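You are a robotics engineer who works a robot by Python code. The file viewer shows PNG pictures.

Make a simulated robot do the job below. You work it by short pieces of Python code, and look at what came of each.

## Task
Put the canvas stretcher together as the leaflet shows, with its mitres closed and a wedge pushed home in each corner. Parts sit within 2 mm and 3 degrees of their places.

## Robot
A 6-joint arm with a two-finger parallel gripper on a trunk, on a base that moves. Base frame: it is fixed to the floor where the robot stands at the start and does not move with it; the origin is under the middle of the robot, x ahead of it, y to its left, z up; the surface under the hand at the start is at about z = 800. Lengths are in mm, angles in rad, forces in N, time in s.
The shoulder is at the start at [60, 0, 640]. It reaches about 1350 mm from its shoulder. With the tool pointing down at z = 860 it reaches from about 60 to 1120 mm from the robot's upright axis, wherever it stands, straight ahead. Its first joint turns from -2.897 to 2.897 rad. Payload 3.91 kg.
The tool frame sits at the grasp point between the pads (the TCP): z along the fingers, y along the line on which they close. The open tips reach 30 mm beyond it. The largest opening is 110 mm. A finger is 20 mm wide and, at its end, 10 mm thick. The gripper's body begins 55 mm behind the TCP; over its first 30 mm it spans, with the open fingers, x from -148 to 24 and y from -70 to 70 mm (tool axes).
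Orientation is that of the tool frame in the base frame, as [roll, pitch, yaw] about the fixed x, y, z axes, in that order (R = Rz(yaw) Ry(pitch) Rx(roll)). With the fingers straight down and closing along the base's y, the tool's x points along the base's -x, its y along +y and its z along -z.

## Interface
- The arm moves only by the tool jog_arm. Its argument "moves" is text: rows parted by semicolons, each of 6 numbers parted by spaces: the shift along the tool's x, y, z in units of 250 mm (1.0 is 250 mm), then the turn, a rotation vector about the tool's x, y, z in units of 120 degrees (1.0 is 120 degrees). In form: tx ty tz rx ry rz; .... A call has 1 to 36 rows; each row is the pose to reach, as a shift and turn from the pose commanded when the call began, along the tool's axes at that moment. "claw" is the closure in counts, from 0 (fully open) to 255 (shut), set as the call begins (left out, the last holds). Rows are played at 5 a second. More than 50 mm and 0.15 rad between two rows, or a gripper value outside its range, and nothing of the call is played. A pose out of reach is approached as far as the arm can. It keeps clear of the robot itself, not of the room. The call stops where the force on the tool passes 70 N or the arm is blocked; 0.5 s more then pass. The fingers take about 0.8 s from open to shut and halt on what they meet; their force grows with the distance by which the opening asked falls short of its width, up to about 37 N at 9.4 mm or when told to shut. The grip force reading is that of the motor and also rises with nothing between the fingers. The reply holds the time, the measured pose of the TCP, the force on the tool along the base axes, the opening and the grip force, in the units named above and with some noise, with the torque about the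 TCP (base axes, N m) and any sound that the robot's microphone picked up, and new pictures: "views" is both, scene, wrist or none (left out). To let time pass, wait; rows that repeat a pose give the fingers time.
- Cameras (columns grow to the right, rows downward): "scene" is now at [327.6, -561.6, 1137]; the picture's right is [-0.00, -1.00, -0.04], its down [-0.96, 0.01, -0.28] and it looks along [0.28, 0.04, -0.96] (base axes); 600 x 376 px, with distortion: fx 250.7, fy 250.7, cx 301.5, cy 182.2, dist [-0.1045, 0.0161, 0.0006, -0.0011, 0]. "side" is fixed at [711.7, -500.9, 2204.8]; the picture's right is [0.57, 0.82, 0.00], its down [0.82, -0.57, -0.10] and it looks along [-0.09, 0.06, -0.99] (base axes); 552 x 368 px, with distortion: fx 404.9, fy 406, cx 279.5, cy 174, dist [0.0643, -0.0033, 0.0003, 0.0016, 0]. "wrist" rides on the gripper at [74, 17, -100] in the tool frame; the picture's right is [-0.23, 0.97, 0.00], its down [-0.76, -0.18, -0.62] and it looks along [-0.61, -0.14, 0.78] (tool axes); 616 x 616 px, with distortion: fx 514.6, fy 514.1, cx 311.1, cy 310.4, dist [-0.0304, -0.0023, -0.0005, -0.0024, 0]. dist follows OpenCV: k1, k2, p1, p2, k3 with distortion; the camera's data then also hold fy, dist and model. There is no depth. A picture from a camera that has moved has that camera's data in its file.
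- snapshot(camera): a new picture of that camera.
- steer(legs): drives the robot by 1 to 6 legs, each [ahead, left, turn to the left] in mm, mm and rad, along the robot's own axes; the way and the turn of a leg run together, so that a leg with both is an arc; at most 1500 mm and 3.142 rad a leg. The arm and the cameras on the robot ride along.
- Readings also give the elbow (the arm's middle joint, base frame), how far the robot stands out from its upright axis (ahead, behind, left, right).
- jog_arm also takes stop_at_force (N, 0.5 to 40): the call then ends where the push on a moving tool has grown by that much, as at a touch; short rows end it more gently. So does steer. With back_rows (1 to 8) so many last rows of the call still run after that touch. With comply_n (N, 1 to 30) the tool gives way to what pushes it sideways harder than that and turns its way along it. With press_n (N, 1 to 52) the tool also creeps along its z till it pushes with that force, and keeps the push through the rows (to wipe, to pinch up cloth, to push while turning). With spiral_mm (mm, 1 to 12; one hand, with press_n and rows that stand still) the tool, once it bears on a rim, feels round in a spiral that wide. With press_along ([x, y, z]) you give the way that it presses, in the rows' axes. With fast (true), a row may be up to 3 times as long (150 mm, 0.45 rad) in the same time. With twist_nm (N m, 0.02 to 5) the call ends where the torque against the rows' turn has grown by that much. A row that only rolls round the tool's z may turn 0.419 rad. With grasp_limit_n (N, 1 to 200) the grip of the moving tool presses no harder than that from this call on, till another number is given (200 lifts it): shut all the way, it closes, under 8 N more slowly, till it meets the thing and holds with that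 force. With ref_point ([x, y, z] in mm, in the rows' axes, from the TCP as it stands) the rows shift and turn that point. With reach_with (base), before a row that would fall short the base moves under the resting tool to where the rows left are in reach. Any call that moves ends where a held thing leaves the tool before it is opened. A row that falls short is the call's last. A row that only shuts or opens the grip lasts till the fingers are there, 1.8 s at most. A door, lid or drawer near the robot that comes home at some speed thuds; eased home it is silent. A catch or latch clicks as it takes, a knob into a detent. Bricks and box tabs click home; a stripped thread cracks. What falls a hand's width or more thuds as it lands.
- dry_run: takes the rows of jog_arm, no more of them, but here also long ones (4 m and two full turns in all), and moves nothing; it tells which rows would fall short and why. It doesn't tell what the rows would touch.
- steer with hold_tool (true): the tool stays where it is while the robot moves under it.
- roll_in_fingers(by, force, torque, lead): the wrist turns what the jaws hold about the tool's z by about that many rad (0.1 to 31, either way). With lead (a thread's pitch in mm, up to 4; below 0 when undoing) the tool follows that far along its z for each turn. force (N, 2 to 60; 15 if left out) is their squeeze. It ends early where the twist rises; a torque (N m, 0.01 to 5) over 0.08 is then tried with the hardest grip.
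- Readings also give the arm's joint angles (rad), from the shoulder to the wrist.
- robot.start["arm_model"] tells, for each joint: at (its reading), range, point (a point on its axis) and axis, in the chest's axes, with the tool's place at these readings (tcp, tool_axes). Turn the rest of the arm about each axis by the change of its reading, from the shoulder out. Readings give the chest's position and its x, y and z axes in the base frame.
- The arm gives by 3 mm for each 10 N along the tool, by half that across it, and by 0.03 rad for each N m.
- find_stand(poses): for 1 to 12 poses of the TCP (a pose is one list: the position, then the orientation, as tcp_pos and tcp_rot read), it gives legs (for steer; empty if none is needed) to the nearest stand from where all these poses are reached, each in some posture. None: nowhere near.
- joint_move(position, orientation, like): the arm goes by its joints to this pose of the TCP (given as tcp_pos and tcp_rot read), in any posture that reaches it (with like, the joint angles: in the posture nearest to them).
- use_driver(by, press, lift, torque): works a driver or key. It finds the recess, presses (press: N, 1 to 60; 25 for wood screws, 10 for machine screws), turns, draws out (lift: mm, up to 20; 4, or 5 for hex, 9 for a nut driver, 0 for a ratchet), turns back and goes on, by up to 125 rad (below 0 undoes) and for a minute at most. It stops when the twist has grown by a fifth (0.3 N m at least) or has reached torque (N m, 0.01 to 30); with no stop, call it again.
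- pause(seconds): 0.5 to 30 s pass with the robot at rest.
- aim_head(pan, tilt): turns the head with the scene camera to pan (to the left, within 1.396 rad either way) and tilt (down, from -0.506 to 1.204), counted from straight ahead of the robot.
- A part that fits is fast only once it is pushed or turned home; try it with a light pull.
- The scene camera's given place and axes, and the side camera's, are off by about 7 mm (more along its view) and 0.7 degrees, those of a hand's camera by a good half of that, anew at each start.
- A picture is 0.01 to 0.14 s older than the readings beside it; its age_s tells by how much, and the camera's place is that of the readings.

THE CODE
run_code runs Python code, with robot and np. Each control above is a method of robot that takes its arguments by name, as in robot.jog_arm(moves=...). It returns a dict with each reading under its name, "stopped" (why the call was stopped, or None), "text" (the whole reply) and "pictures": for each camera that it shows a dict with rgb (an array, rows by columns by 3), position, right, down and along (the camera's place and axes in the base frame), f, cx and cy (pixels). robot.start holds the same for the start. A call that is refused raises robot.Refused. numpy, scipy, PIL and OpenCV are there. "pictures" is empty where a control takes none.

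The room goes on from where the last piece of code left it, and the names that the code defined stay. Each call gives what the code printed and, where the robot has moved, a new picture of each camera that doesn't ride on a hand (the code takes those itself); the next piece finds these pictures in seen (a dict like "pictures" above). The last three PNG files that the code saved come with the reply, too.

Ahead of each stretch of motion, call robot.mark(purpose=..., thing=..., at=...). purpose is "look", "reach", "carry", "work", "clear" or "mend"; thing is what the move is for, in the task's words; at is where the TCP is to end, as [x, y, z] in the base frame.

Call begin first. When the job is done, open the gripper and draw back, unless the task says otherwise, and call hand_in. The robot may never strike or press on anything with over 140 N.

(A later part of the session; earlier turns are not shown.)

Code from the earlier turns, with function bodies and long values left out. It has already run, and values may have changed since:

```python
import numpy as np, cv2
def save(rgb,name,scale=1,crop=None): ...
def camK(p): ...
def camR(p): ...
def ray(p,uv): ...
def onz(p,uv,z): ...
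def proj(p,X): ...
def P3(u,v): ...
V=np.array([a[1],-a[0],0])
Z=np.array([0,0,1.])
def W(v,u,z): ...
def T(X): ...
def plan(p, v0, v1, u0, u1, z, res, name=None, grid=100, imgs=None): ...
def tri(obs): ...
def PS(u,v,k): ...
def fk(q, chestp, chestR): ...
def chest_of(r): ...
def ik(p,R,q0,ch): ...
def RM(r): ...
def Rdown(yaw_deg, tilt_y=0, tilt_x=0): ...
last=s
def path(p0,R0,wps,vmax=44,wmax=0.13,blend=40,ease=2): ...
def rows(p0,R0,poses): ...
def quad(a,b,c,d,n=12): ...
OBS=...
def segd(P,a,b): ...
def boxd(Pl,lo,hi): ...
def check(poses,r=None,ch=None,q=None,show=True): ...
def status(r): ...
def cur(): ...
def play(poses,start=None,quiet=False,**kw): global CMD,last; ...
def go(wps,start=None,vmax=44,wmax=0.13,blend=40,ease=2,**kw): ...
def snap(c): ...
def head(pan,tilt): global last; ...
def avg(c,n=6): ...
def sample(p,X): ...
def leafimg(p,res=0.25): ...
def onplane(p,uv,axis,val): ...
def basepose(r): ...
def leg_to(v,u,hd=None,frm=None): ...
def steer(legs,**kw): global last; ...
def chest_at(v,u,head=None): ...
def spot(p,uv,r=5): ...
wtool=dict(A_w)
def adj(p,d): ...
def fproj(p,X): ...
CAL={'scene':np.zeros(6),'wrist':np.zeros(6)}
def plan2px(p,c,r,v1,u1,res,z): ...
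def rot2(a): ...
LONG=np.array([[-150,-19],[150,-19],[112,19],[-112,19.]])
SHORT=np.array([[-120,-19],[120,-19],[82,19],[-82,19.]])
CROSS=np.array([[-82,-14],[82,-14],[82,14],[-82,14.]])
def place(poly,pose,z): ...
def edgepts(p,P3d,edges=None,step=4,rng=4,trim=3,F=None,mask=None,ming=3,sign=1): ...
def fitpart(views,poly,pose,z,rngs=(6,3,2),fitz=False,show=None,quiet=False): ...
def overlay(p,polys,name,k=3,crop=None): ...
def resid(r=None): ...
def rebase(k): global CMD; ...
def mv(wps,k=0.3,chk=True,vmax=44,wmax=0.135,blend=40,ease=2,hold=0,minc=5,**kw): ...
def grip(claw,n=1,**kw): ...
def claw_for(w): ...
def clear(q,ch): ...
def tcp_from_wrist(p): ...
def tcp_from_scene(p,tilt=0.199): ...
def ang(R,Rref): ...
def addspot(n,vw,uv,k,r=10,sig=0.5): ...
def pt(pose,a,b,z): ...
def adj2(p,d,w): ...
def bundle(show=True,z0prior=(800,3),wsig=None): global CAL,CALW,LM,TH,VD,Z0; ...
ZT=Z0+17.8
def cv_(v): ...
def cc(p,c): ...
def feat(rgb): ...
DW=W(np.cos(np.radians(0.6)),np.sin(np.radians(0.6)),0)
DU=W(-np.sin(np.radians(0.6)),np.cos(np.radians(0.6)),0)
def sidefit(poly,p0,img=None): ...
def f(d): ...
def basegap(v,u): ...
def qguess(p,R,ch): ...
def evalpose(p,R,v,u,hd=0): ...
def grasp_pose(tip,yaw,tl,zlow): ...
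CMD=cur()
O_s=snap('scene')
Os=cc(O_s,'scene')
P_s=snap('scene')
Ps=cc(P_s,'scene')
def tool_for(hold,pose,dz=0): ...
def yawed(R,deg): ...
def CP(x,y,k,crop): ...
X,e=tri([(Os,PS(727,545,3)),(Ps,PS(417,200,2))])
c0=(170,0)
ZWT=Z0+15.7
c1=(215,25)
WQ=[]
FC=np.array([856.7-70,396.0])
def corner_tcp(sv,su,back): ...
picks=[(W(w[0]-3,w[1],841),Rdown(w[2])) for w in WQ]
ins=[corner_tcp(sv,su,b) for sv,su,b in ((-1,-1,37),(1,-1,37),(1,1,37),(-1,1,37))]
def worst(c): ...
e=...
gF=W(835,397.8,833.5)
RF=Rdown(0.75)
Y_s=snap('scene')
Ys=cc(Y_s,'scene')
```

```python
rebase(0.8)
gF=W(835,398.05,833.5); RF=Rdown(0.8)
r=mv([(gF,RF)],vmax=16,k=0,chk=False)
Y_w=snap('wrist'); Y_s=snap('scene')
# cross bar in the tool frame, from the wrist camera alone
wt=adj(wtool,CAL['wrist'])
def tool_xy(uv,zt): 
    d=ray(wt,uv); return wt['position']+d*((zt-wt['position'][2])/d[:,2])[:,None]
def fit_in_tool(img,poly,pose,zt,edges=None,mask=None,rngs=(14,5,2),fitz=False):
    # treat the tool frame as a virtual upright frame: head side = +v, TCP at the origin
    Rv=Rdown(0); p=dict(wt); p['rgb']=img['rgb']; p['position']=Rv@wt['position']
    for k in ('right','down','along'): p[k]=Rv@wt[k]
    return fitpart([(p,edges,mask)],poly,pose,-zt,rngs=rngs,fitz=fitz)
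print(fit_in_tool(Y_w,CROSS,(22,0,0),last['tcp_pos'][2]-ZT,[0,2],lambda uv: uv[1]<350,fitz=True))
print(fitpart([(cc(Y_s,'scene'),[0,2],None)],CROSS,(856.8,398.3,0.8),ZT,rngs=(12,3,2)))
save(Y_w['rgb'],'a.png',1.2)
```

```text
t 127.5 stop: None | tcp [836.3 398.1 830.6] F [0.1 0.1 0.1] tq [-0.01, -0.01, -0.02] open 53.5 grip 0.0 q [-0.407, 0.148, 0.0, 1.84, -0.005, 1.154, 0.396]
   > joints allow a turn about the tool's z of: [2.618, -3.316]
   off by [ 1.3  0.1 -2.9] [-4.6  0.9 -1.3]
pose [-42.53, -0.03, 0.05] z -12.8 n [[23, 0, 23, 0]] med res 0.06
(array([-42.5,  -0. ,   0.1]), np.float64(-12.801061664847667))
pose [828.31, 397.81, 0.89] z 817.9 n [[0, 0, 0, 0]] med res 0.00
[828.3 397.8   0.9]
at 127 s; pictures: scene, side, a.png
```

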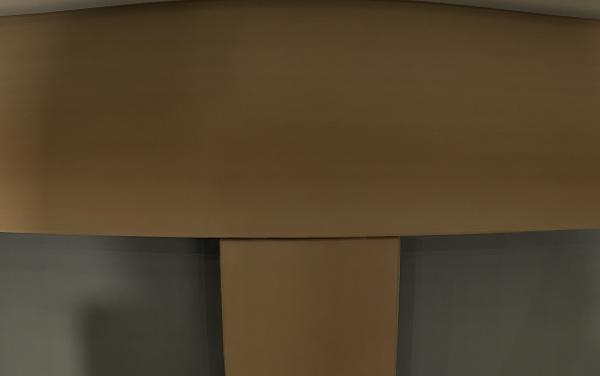

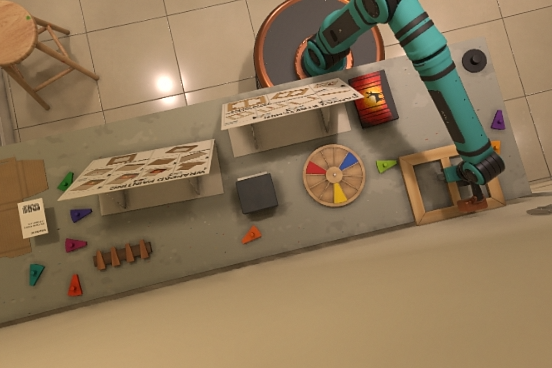

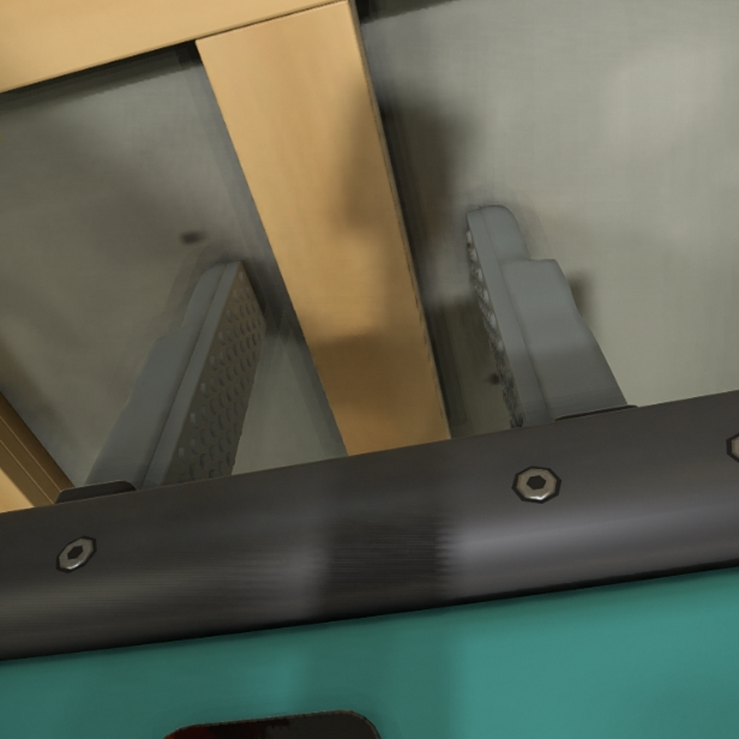

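```python
r=grip(255)
h=CMD[0].copy(); e=h-DW*70-DU*1.5
robot.mark(purpose='carry',thing='canvas stretcher',at=e.tolist())
r=mv([(h+Z*11-DW*2,CMD[1]),(e+Z*11,CMD[1]),(e+Z*0.5,CMD[1])],vmax=8,blend=4,ease=2,hold=1,k=0,chk=False)
Z_s=snap('scene'); save(Z_s['rgb'],'a.png',2)
d=cc(snap('side'),'side'); plan(d,620,1000,200,600,ZT,0.4,'c.png',grid=0);
```

```text
t 128.0 stop: None | tcp [835.4 397.7 831.1] F [-0.4  0.1  0. ] tq [0.04, -0.02, 0.0] open 26.8 grip 36.6 q [-0.407, 0.147, 0.0, 1.84, -0.007, 1.154, 0.398]
   > mean force: [-0.27, -0.02, -0.01]
   > joints allow a turn about the tool's z of: [2.618, -3.316]
t 131.2 stop: None | tcp [764.6 395.7 834.6] F [-0.1  0.4 -2.7] tq [-0.0, 0.03, -0.01] open 26.8 grip 37.3 q [-0.45, 0.044, 0.0, 1.962, -0.005, 1.138, 0.44]
   > joints allow a turn about the tool's z of: [2.443, -3.316]
   off by [-0.4 -0.1  0.6] [-4.6  0.9 -1.3]
at 131 s; pictures: scene, side, a.png, c.png
```

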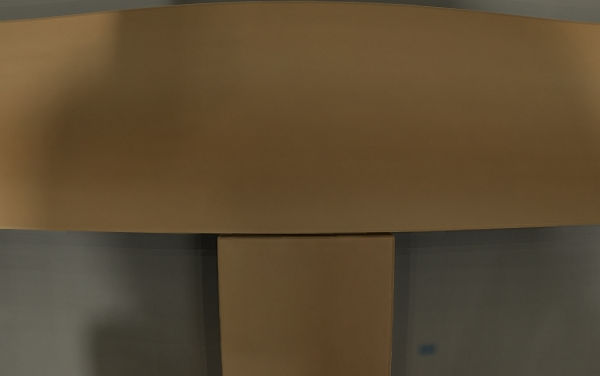

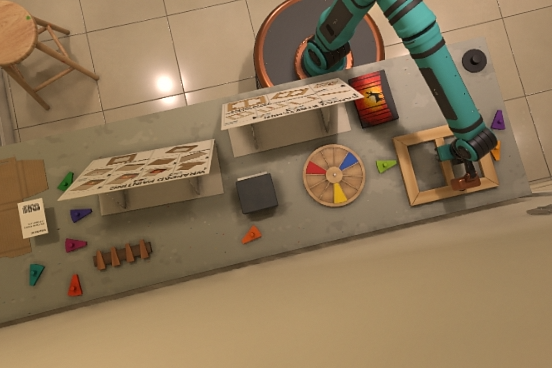

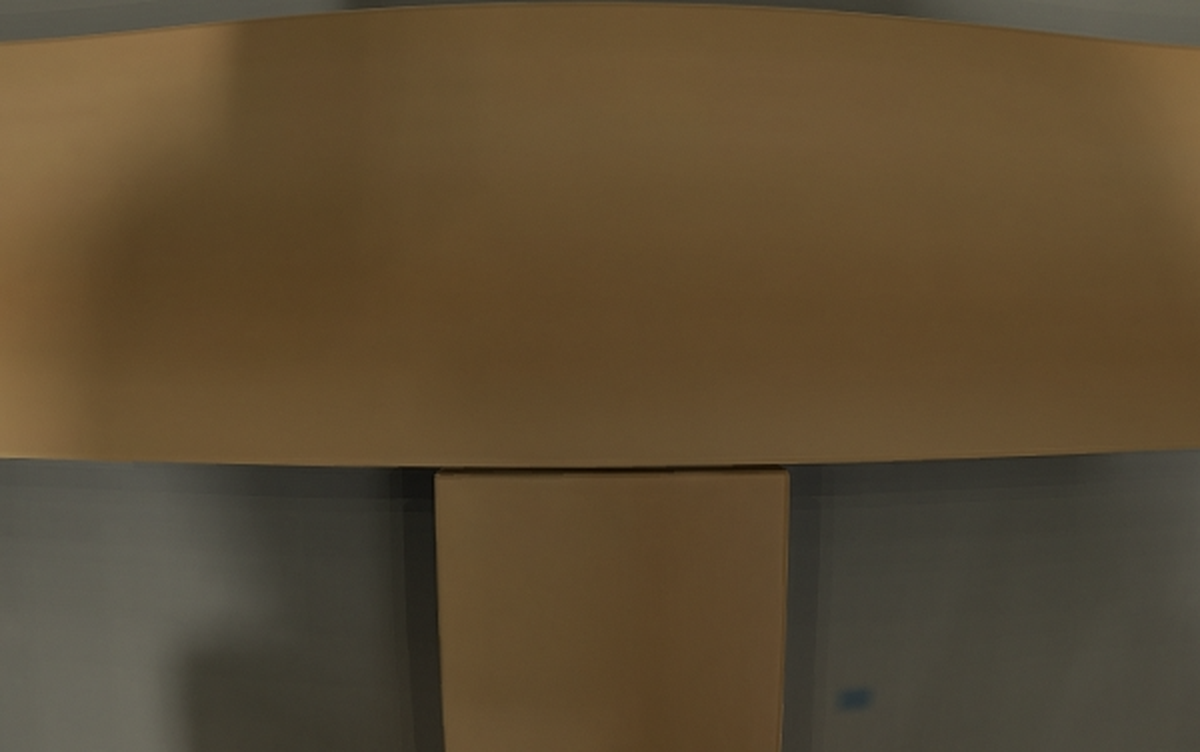

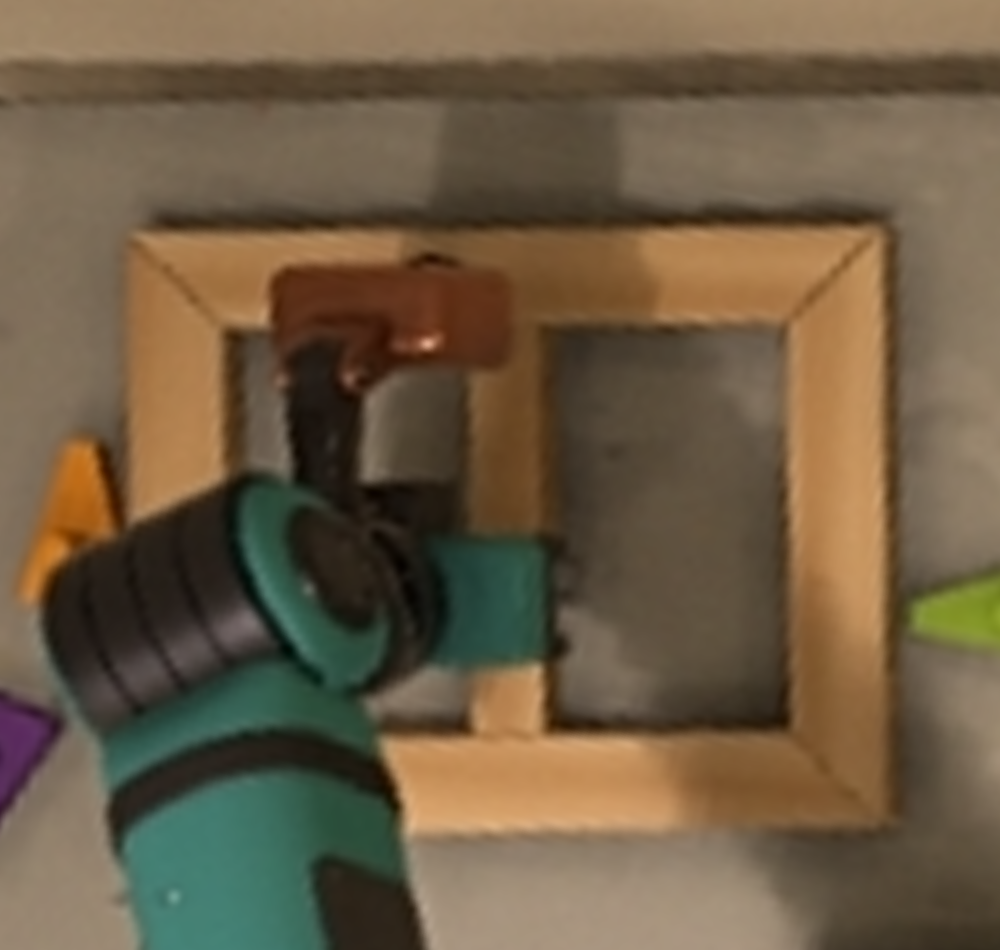

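```python
r=mv([(CMD[0]-Z*3.6,CMD[1])],vmax=2,ease=1,k=0,chk=False)
robot.mark(purpose='clear',thing='canvas stretcher',at=W(730,385,1000).tolist())
r=play([CMD]*2,start=CMD,claw=claw_for(46))
rebase(0.5)
r=mv([(CMD[0]+Z*50,CMD[1]),(W(730,370,1010),Rdown(-30))],blend=30)
F1_s=snap('scene'); F1=cc(F1_s,'scene'); save(F1_s['rgb'],'a.png',3)
```

```text
t 132.1 stop: None | tcp [763.2 393.5 833.3] F [-0.9  1.4  2.8] tq [0.01, -0.06, 0.02] open 26.8 grip 36.5 q [-0.45, 0.044, 0.0, 1.965, -0.007, 1.129, 0.44]
   > joints allow a turn about the tool's z of: [2.443, -3.316]
   off by [-1.8 -2.3  2.9] [-5.5 -4.1  0.6]
t 133.8 stop: None | tcp [763.  393.1 833.2] F [-0.5  0.1 -0.2] tq [-0.03, -0.01, -0.03] open 45.9 grip 0.1 q [-0.449, 0.044, 0.0, 1.965, -0.007, 1.133, 0.44]
   > mean force: [-0.19, 0.1, -0.01]
   > joints allow a turn about the tool's z of: [2.443, -3.316]
n 8 ikerr 0.0 dq 0.11 q [-0.43, -0.08, 0.0, 1.77, 0.0, 1.45, 0.95] {'leaf1': (109, 'upper', 0), 'leaf2': (526, 'upper', 0), 'box': (496, 'head', 7), 'edge': (85, 'upper', 0), 'wall': (88, 'head', 0)} elbow [ 231.3  140.9 1234.5]
t 135.9 stop: None | tcp [ 731.1  370.1 1008.1] F [ 0.1  0.  -0.3] tq [0.03, -0.02, 0.0] open 45.9 grip 0.0 q [-0.436, -0.086, 0.0, 1.778, -0.003, 1.442, 0.958]
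   > joints allow a turn about the tool's z of: [1.92, -3.84]
   off by [ 1.1  0.1 -1.9] [ 0.3 -4.8  3.2]
at 136 s; pictures: scene, side, a.png
```

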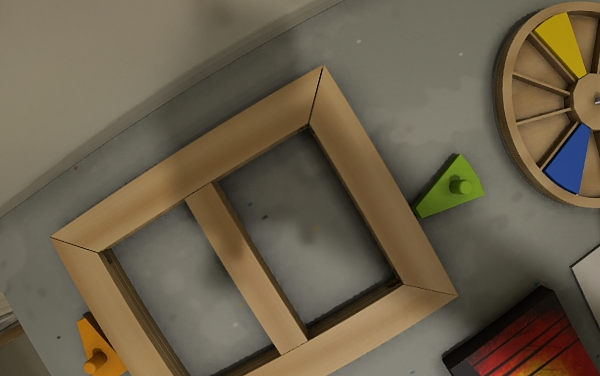

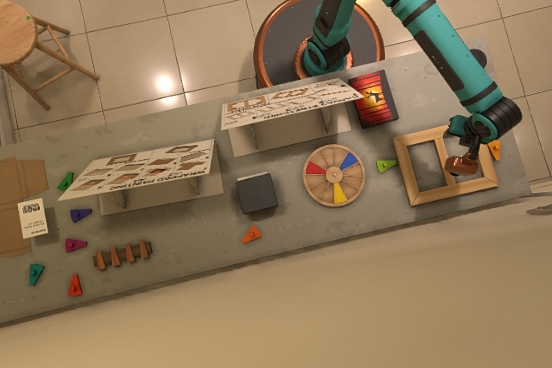

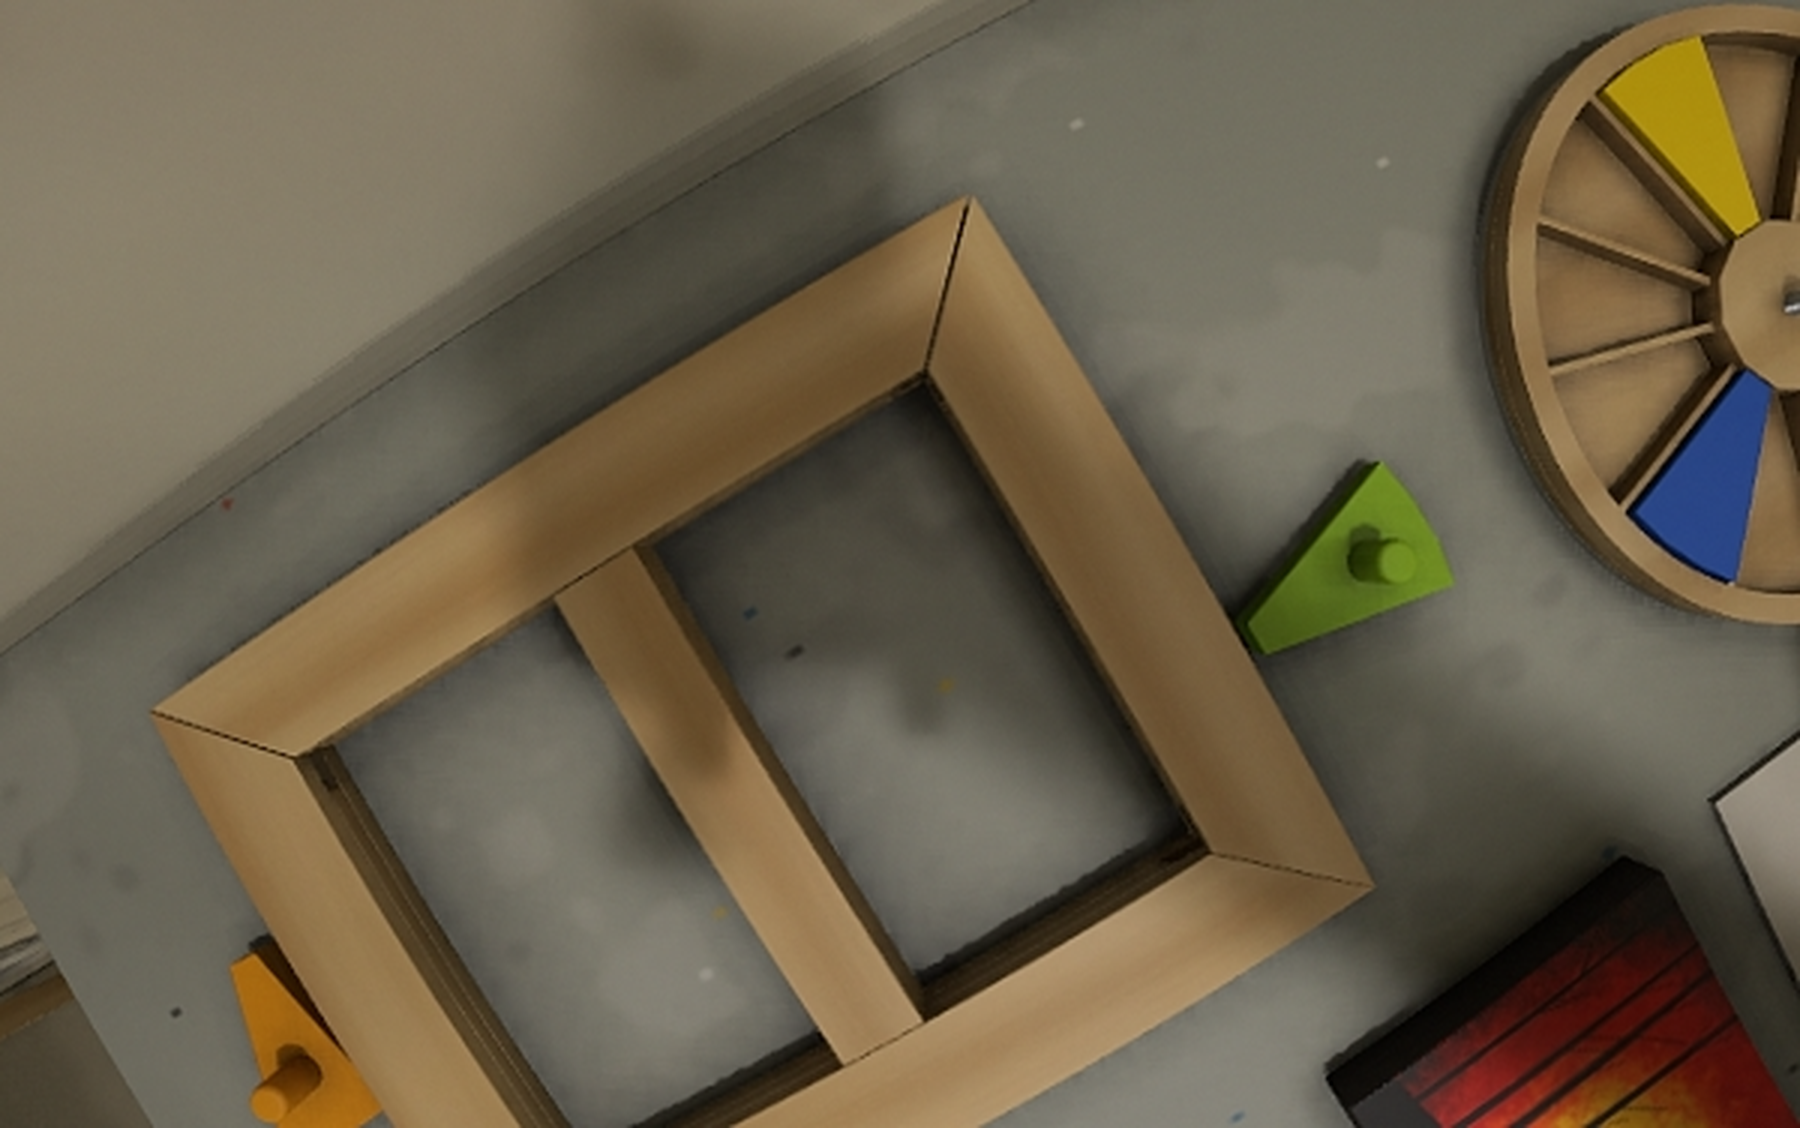

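```python
def frame_fit(views,c,yaw,rngs=(5,3,2)):
    out={}
    for nm,poly,off,dy in (('rear',LONG,(101,0),90),('front',LONG,(-101,0),270),('right',SHORT,(0,-131),0),('left',SHORT,(0,131),180),('cross',CROSS,(0,0),0)):
        p0=np.array(c)+rot2(yaw)@np.array(off)
        q=fitpart([(p,[0,2],mk) for p,mk in views],poly,(p0[0],p0[1],yaw+dy),ZT,rngs=rngs,quiet=True)
        n=rot2(q[2])@np.array([0,1]); lat=(q[:2]-p0)@n; out[nm]=(p0+n*lat,q[2]-dy)
        print(nm,np.round(out[nm][0],2).tolist(),'yaw %.2f'%out[nm][1],end=' | ')
    print('\n width %.2f depth %.2f'%(out['left'][0][1]-out['right'][0][1],out['rear'][0][0]-out['front'][0][0]))
    return out
FF=frame_fit([(F1,None)],(785.5,394),0.7)
w=WQ[0]; gW=W(w[0]-3,w[1],839); RWd=Rdown(w[2]-360)
robot.mark(purpose='reach',thing='first wedge',at=gW.tolist())
r=mv([(W(830,200,1035),Rdown(-75)),(W(885,-44,1035),Rdown(-100))],blend=80)
ch=chest_at(88,-480); dv=W(88-174,-480-139,0)
for t in np.linspace(0,1,6): print(clear(last['joint angles'],(chest_of(last)[0]+dv*t,chest_of(last)[1])))
```

```text
rear [888.11, 395.25] yaw 0.74 | front [686.0, 392.79] yaw 0.73 | right [787.09, 264.37] yaw 0.57 | left [783.86, 527.71] yaw 0.73 | cross [785.48, 395.85] yaw 0.68 | 
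 width 263.35 depth 202.11
n 14 ikerr 0.0 dq 0.07 q [0.28, 0.14, 0.0, 1.48, 0.0, 1.52, 1.47] {'leaf1': (86, 'upper', 13), 'leaf2': (243, 'head', 13), 'box': (181, 'head', 13), 'edge': (66, 'upper', 13), 'wall': (30, 'body', 13)} elbow [ 357.5  107.5 1220.1]
t 139.2 stop: None | tcp [ 884.5  -46.3 1034. ] F [-0.7  0.7 -0.4] tq [0.01, -0.01, 0.03] open 45.9 grip 0.1 q [0.278, 0.131, 0.0, 1.487, 0.0, 1.517, 1.468]
   > joints allow a turn about the tool's z of: [1.396, -4.363]
   off by [-0.5 -2.3 -1. ] [-1.6 -3.4  1. ]
{'leaf1': (87, 'upper'), 'leaf2': (242, 'head'), 'box': (182, 'head'), 'edge': (67, 'upper'), 'wall': (32, 'body')}
{'leaf1': (103, 'upper'), 'leaf2': (145, 'head'), 'box': (126, 'fing'), 'edge': (84, 'upper'), 'wall': (51, 'body')}
{'leaf1': (121, 'upper'), 'leaf2': (110, 'body'), 'box': (123, 'fing'), 'edge': (100, 'upper'), 'wall': (70, 'body')}
{'leaf1': (138, 'upper'), 'leaf2': (79, 'body'), 'box': (149, 'fing'), 'edge': (117, 'upper'), 'wall': (89, 'body')}
{'leaf1': (164, 'upper'), 'leaf2': (68, 'body'), 'box': (241, 'fing'), 'edge': (134, 'upper'), 'wall': (107, 'body')}
{'leaf1': (237, 'upper'), 'leaf2': (58, 'body'), 'box': (347, 'cam'), 'edge': (151, 'upper'), 'wall': (126, 'body')}
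at 139 s; pictures: scene, side
```

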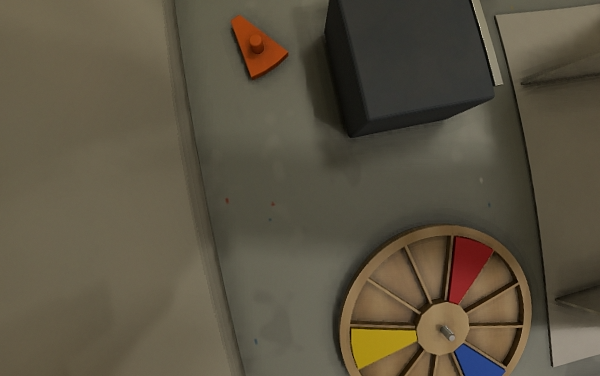

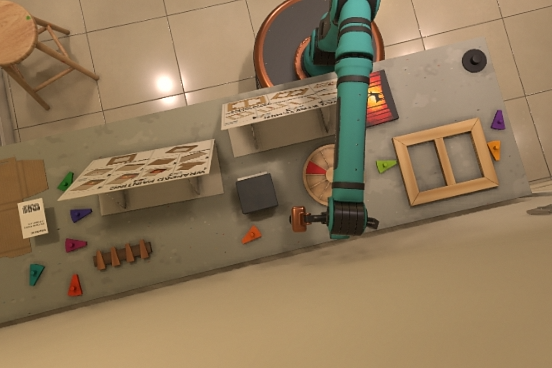

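```python
r=steer([leg_to(90,-480)])
CMD=cur()
wps=[(W(862,-664,990),Rdown(-140)),(gW+Z*55-V*2,RWd)]
ps=path(*CMD,wps,wmax=0.14,blend=30); q=check(ps); check(path(*ps[-1],[(gW,RWd)]),q=q)
```

```text
t 142.6 stop: None | tcp [ 799.2 -676.9 1034.1] F [ 0.4 -0.4 -0.5] tq [0.02, -0.0, -0.03] open 45.9 grip 0.2 q [0.276, 0.133, 0.0, 1.487, 0.002, 1.518, 1.47]
base [  90.  -491.1    0. ] head -0.1 [-97.7, -485.6, -0.38]
n 12 ikerr 0.0 dq 0.15 q [0.23, 0.28, 0.0, 1.55, 0.0, 1.31, 2.89] {'leaf1': (224, 'upper', 11), 'leaf2': (43, 'fore', 11), 'box': (291, 'body', 11), 'edge': (118, 'upper', 11), 'wall': (22, 'cam', 9)} elbow [ 351.6 -537.9 1197.1]
n 4 ikerr 0.0 dq 0.04 q [0.23, 0.3, 0.0, 1.62, 0.0, 1.21, 2.89] {'leaf1': (221, 'upper', 3), 'leaf2': (10, 'fore', 3), 'box': (284, 'body', 3), 'edge': (113, 'upper', 3), 'wall': (21, 'cam', 2)} elbow [ 364.7 -540.9 1191.9]
at 143 s; pictures: scene, side
```

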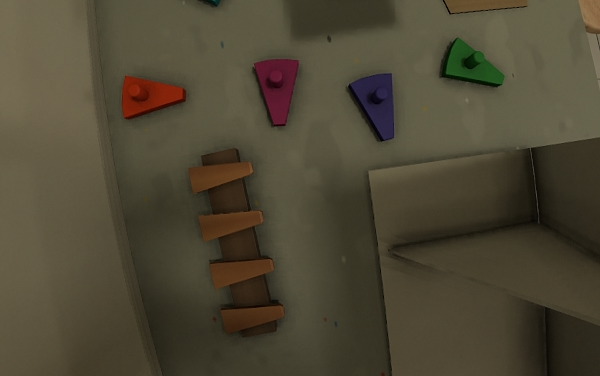

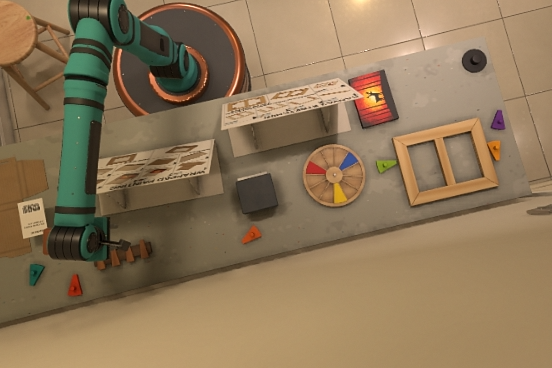

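```python
OBS['wall']=quad((993,-1200,800),(974.3,645,800),(974.3,645,1500),(993,-1200,1500),10)
head(0,0.4); CMD=cur()
gW=W(WQ[0][0],WQ[0][1],838.5); RWd=Rdown(180.6-360)
r=mv([(W(860,-664,990),Rdown(-140)),(gW+Z*42-V*1,RWd)],wmax=0.14,blend=30,claw=claw_for(36),hold=1)
a_s=snap('scene'); a_w=snap('wrist'); a_r=last
save(a_s['rgb'],'a.png',2.5); save(a_w['rgb'],'b.png',1.5)
```

```text
n 13 ikerr 0.0 dq 0.15 q [0.23, 0.29, 0.0, 1.56, 0.0, 1.29, 2.9] {'leaf1': (222, 'upper', 11), 'leaf2': (35, 'fore', 11), 'box': (289, 'body', 11), 'edge': (116, 'upper', 11), 'wall': (9, 'cam', 11)} elbow [ 357.6 -538.2 1193.8]
t 147.1 stop: None | tcp [ 881.1 -660.3  880.4] F [-0.3  0.4  0.9] tq [-0.02, 0.02, -0.04] open 35.7 grip 0.0 q [0.23, 0.283, 0.0, 1.571, 0.005, 1.281, 2.894]
   > joints allow a turn about the tool's z of: [0.0, -5.76]
   off by [ 0.   3.7 -0.1] [ 1.7 -6.   6.7]
at 147 s; pictures: scene, side, a.png, b.png
```

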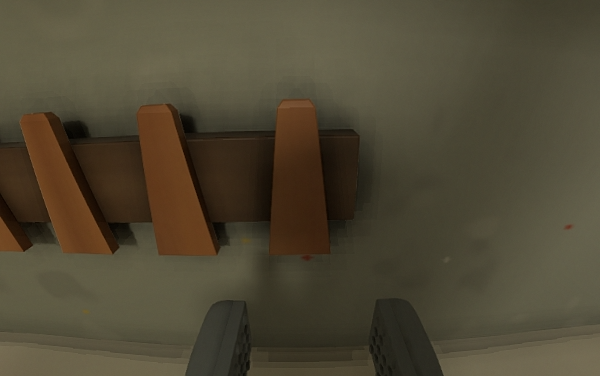

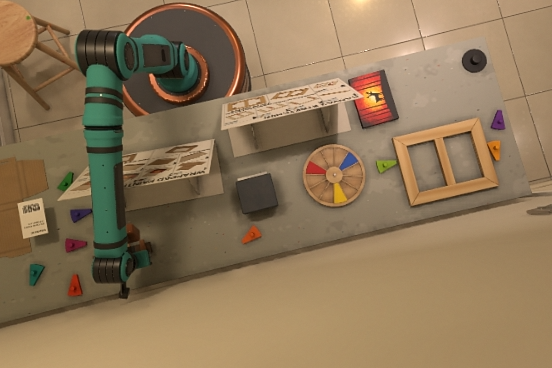

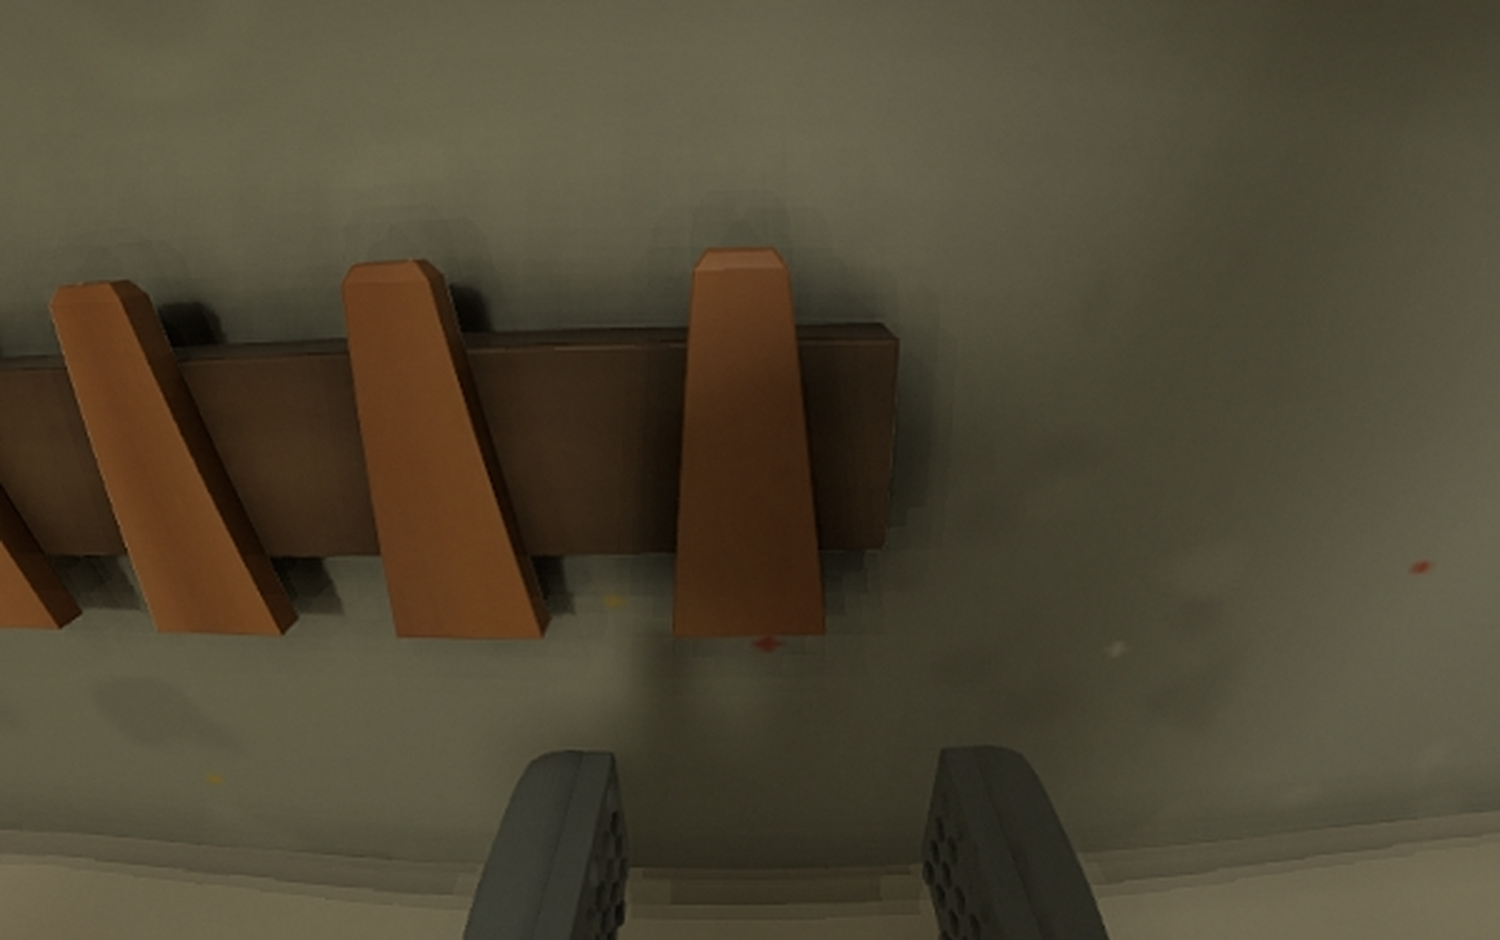

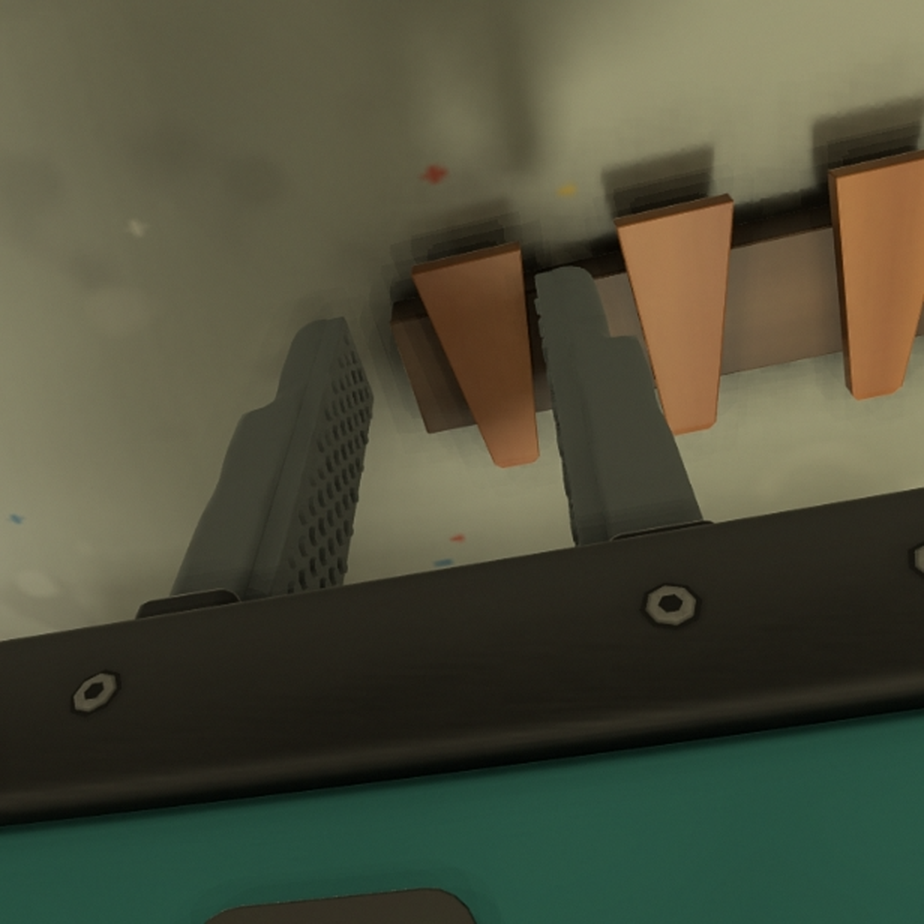

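```python
def in_tool(p,r):
    R=RM(r); q=dict(p); q['position']=R.T@(np.array(p['position'])-np.array(r['tcp_pos']))
    for k,x in zip(('right','down','along'),camR(p)): q[k]=R.T@x
    return q
st_raw=in_tool(a_s,a_r); print(st_raw['position'],np.round(camR(st_raw),4).tolist(),a_r['head pan, tilt'])
tl=0.4; stn=dict(a_s); stn.update(position=np.array([-110.4+101.5*np.sin(tl),0.3,-129.2+101.5*np.cos(tl)]),right=np.array([0,-1.,0]),down=np.array([np.cos(tl),0,-np.sin(tl)]),along=np.array([np.sin(tl),0,np.cos(tl)]))
print(stn['position'])
def rig(cam,img):
    q=dict(RIG[cam]); q['rgb']=img['rgb']; return q
def upright(p):
    Rv=Rdown(0); q=dict(p); q['position']=Rv@p['position']
    for k in ('right','down','along'): q[k]=Rv@p[k]
    return q
RIG={'scene':adj(stn,CAL['scene']),'wrist':adj(wtool,CAL['wrist'])}
prs=[('red',spot(a_s,PS(767,644,2.5),7),spot(a_w,PS(433,174,1.5),11)),('yel',spot(a_s,PS(614,602,2.5),6),spot(a_w,PS(568,189,1.5),9)),('wh',spot(a_s,PS(1116,649,2.5),6),spot(a_w,PS(137,228,1.5),9)),
('w1a',PS(673,635,2.5),PS(519,250,1.5)),('w1b',PS(826,633,2.5),PS(413,273,1.5)),('w2a',PS(396,636,2.5),PS(733,202,1.5)),('w2b',PS(541,638,2.5),PS(617,227,1.5)),('w3b',PS(282,635,2.5),PS(834,178,1.5)),
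('rail1',PS(898,338,2.5),PS(427,433,1.5)),('rail2',PS(884,549,2.5),PS(392,322,1.5)),('fR',PS(942,747,2.5),PS(374,395,1.5))]
for n,a,b in prs:
    X,e=tri([(RIG['scene'],a),(RIG['wrist'],b)]); print(n,X,e,T(RM(a_r)@X+a_r['tcp_pos']))
print(fproj(RIG['scene'],[[-10,18.2,30],[-10,-18.2,30]])*2.5+0.75)
```

```text
[-70.1   0.9 -29.5] [[0.0022, -1.0, -0.0021], [0.9216, 0.0028, -0.3882], [0.3882, -0.0011, 0.9216]] [0.0, 0.4]
[-70.9   0.3 -35.7]
red [18.  -0.6 77.1] [1.1 1.7] [ 899.6 -659.3  803.4]
yel [ 6.8 29.5 78.9] [0.  0.1] [ 888.8 -689.6  801.5]
wh [ 21.5 -76.   77.4] [4.  5.6] [ 901.7 -583.8  803.3]
w1a [ 2.2 16.  61. ] [0.  0.1] [ 884.  -676.2  819.4]
w1b [ 2.1 -9.8 61.3] [2.5 3.2] [ 883.4 -650.4  819.1]
w2a [ 2.4 64.5 60. ] [3.3 4.3] [ 885.  -724.7  820.3]
w2b [ 2.6 38.7 60.5] [1.5 2. ] [ 884.8 -698.9  819.9]
w3b [ 2.7 86.2 59.7] [4.6 6. ] [ 885.6 -746.3  820.6]
rail1 [-48.2 -20.1  69.4] [2.5 2.3] [ 833.  -640.9  810.8]
rail2 [-11.7 -19.6  66.8] [3.3 3.8] [ 869.5 -640.8  813.6]
fR [ -7.6 -19.4  27.4] [5.7 5.5] [ 873.3 -641.   853. ]
[[621.8 717.9]
 [915.9 714.6]]
at 147 s; pictures: none, as the robot has not moved
```

```python
stn['position']=np.array([-70.1,0.4,-29.5])
RIG['scene']=adj(stn,CAL['scene'])
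for n,a,b in prs:
    X,e=tri([(RIG['scene'],a),(RIG['wrist'],b)]); print(n,X,e,T(RM(a_r)@X+a_r['tcp_pos']))
print(fproj(RIG['scene'],[[-10,18.2,30],[-10,-18.2,30]])*2.5+0.75)
As_=cc(a_s,'scene')
WEDGE=np.array([[0,-13],[59.5,-6.7],[62,-4.3],[62,4.3],[59.5,6.7],[0,13.]])
for wq in WQ[:3]:
    print(fitpart([(As_,[0,2,4,5],None)],WEDGE,wq,ZWT,rngs=(8,3,2),fitz=(wq is WQ[0])))
print(T(onz(As_,[PS(*x,2.5) for x in ((673,635),(826,633),(694,268),(789,266),(709,249),(774,247))],ZWT)))
save(a_s['rgb'],'a.png',10,(260,85,340,135)); save(a_s['rgb'],'b.png',10,(120,85,200,135))
```

```text
red [16.8 -0.7 80.9] [0.5 0.8] [ 898.4 -659.2  799.6]
yel [ 5.6 29.3 82.4] [0.8 1. ] [ 887.7 -689.4  797.9]
wh [ 20.9 -76.3  81.5] [0.7 1. ] [ 901.1 -583.5  799.1]
w1a [ 0.8 15.8 64.5] [0.3 0.4] [ 882.5 -676.   815.9]
w1b [ 0.7 -9.8 64.7] [1.3 1.6] [ 882.  -650.4  815.7]
w2a [ 1.3 64.4 64. ] [0.3 0.4] [ 883.9 -724.5  816.3]
w2b [ 1.3 38.5 64.2] [0.1 0.1] [ 883.4 -698.6  816.2]
w3b [ 1.8 86.3 63.9] [0.7 0.9] [ 884.8 -746.5  816.4]
rail1 [-48.6 -19.5  70.1] [0.5 0.4] [ 832.6 -641.6  810. ]
rail2 [-12.9 -19.5  69.5] [1.6 1.8] [ 868.3 -641.   810.8]
fR [ -9.5 -19.3  31. ] [2.2 2. ] [ 871.5 -641.1  849.4]
[[612.3 753.9]
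 [929.8 750. ]]
pose [882.89, -663.53, 181.47] z 815.4 n [[14, 0, 0, 0, 14, 5]] med res 0.19
(array([ 882.9, -663.5,  181.5]), np.float64(815.3781701999986))
pose [883.79, -712.24, 181.47] z 815.8 n [[14, 0, 0, 0, 14, 6]] med res 0.18
[ 883.8 -712.2  181.5]
pose [885.08, -761.02, 181.43] z 815.8 n [[14, 0, 0, 0, 14, 6]] med res 0.12
[ 885.1 -761.   181.4]
[[ 882.4 -676.4  815.8]
 [ 881.9 -650.4  815.8]
 [ 822.2 -671.2  815.8]
 [ 821.9 -658.6  815.8]
 [ 819.8 -669.1  815.8]
 [ 819.4 -660.6  815.8]]
at 147 s; pictures: a.png, b.png
```

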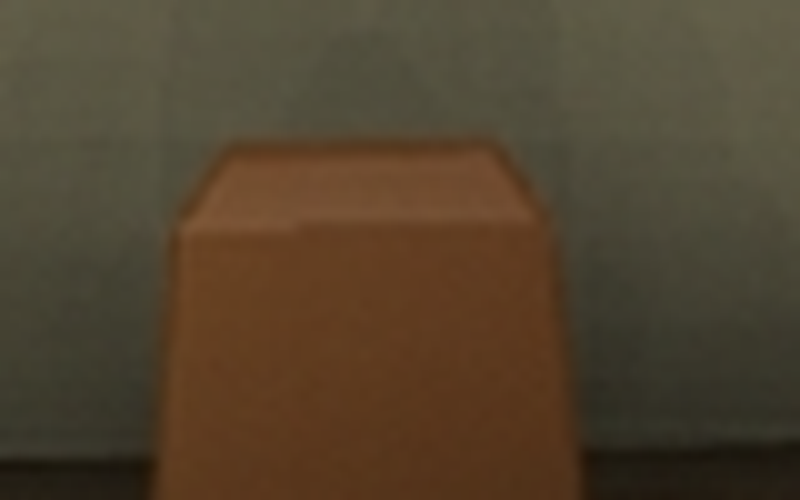

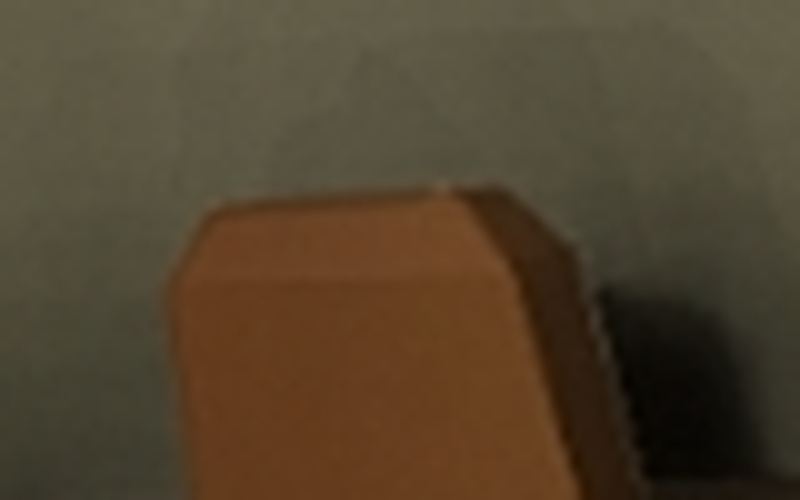

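```python
WEDGE=np.array([[0,-13],[60,-6.3],[62.3,-4.2],[62.3,4.2],[60,6.3],[0,13.]])
def wedge_in_tool(img_s,guess,zt,fitz=True,rngs=(14,5,2),quiet=False,edges=(0,2,4)):
    # returns pose (along head side, across, yaw) and depth of its top below the TCP
    res=fitpart([(upright(rig('scene',img_s)),list(edges),lambda uv: uv[1]<300)],WEDGE,guess,-zt,rngs=rngs,fitz=fitz,quiet=quiet)
    return (res[0],-res[1]) if fitz else (res,zt)
rebase(0.8)
gW=W(882.2,-663.4,838.5); RWd=Rdown(181.3-360)
r=mv([(gW,RWd)],vmax=14,k=0,hold=1)
b_s=snap('scene'); b_w=snap('wrist'); b_r=last
save(b_s['rgb'],'a.png',2); save(b_w['rgb'],'b.png',1.2)
print(wedge_in_tool(b_s,(0,0,0),last['tcp_pos'][2]-ZWT,fitz=False))
```

```text
n 7 ikerr 0.0 dq 0.02 q [0.23, 0.31, 0.0, 1.62, 0.0, 1.22, 2.88] {'leaf1': (220, 'upper', 4), 'leaf2': (10, 'fore', 5), 'box': (284, 'body', 2), 'edge': (112, 'upper', 4), 'wall': (8, 'cam', 3)} elbow [ 367.5 -540.2 1189.9]
t 148.7 stop: None | tcp [ 881.7 -663.7  838.3] F [-0.1  0.1  0.8] tq [0.01, -0.01, -0.02] open 35.7 grip 0.1 q [0.232, 0.302, 0.0, 1.618, 0.003, 1.222, 2.89]
   > joints allow a turn about the tool's z of: [0.0, -5.76]
   off by [-0.5 -0.3 -0.2] [ 4.5  6.1 -7.5]
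pose [-0.67, 0.29, 0.56] z -22.5 n [[9, 0, 1, 0, 10, 0]] med res 0.10
(array([-0.7,  0.3,  0.6]), np.float64(22.50319049509642))
at 149 s; pictures: scene, side, a.png, b.png
```

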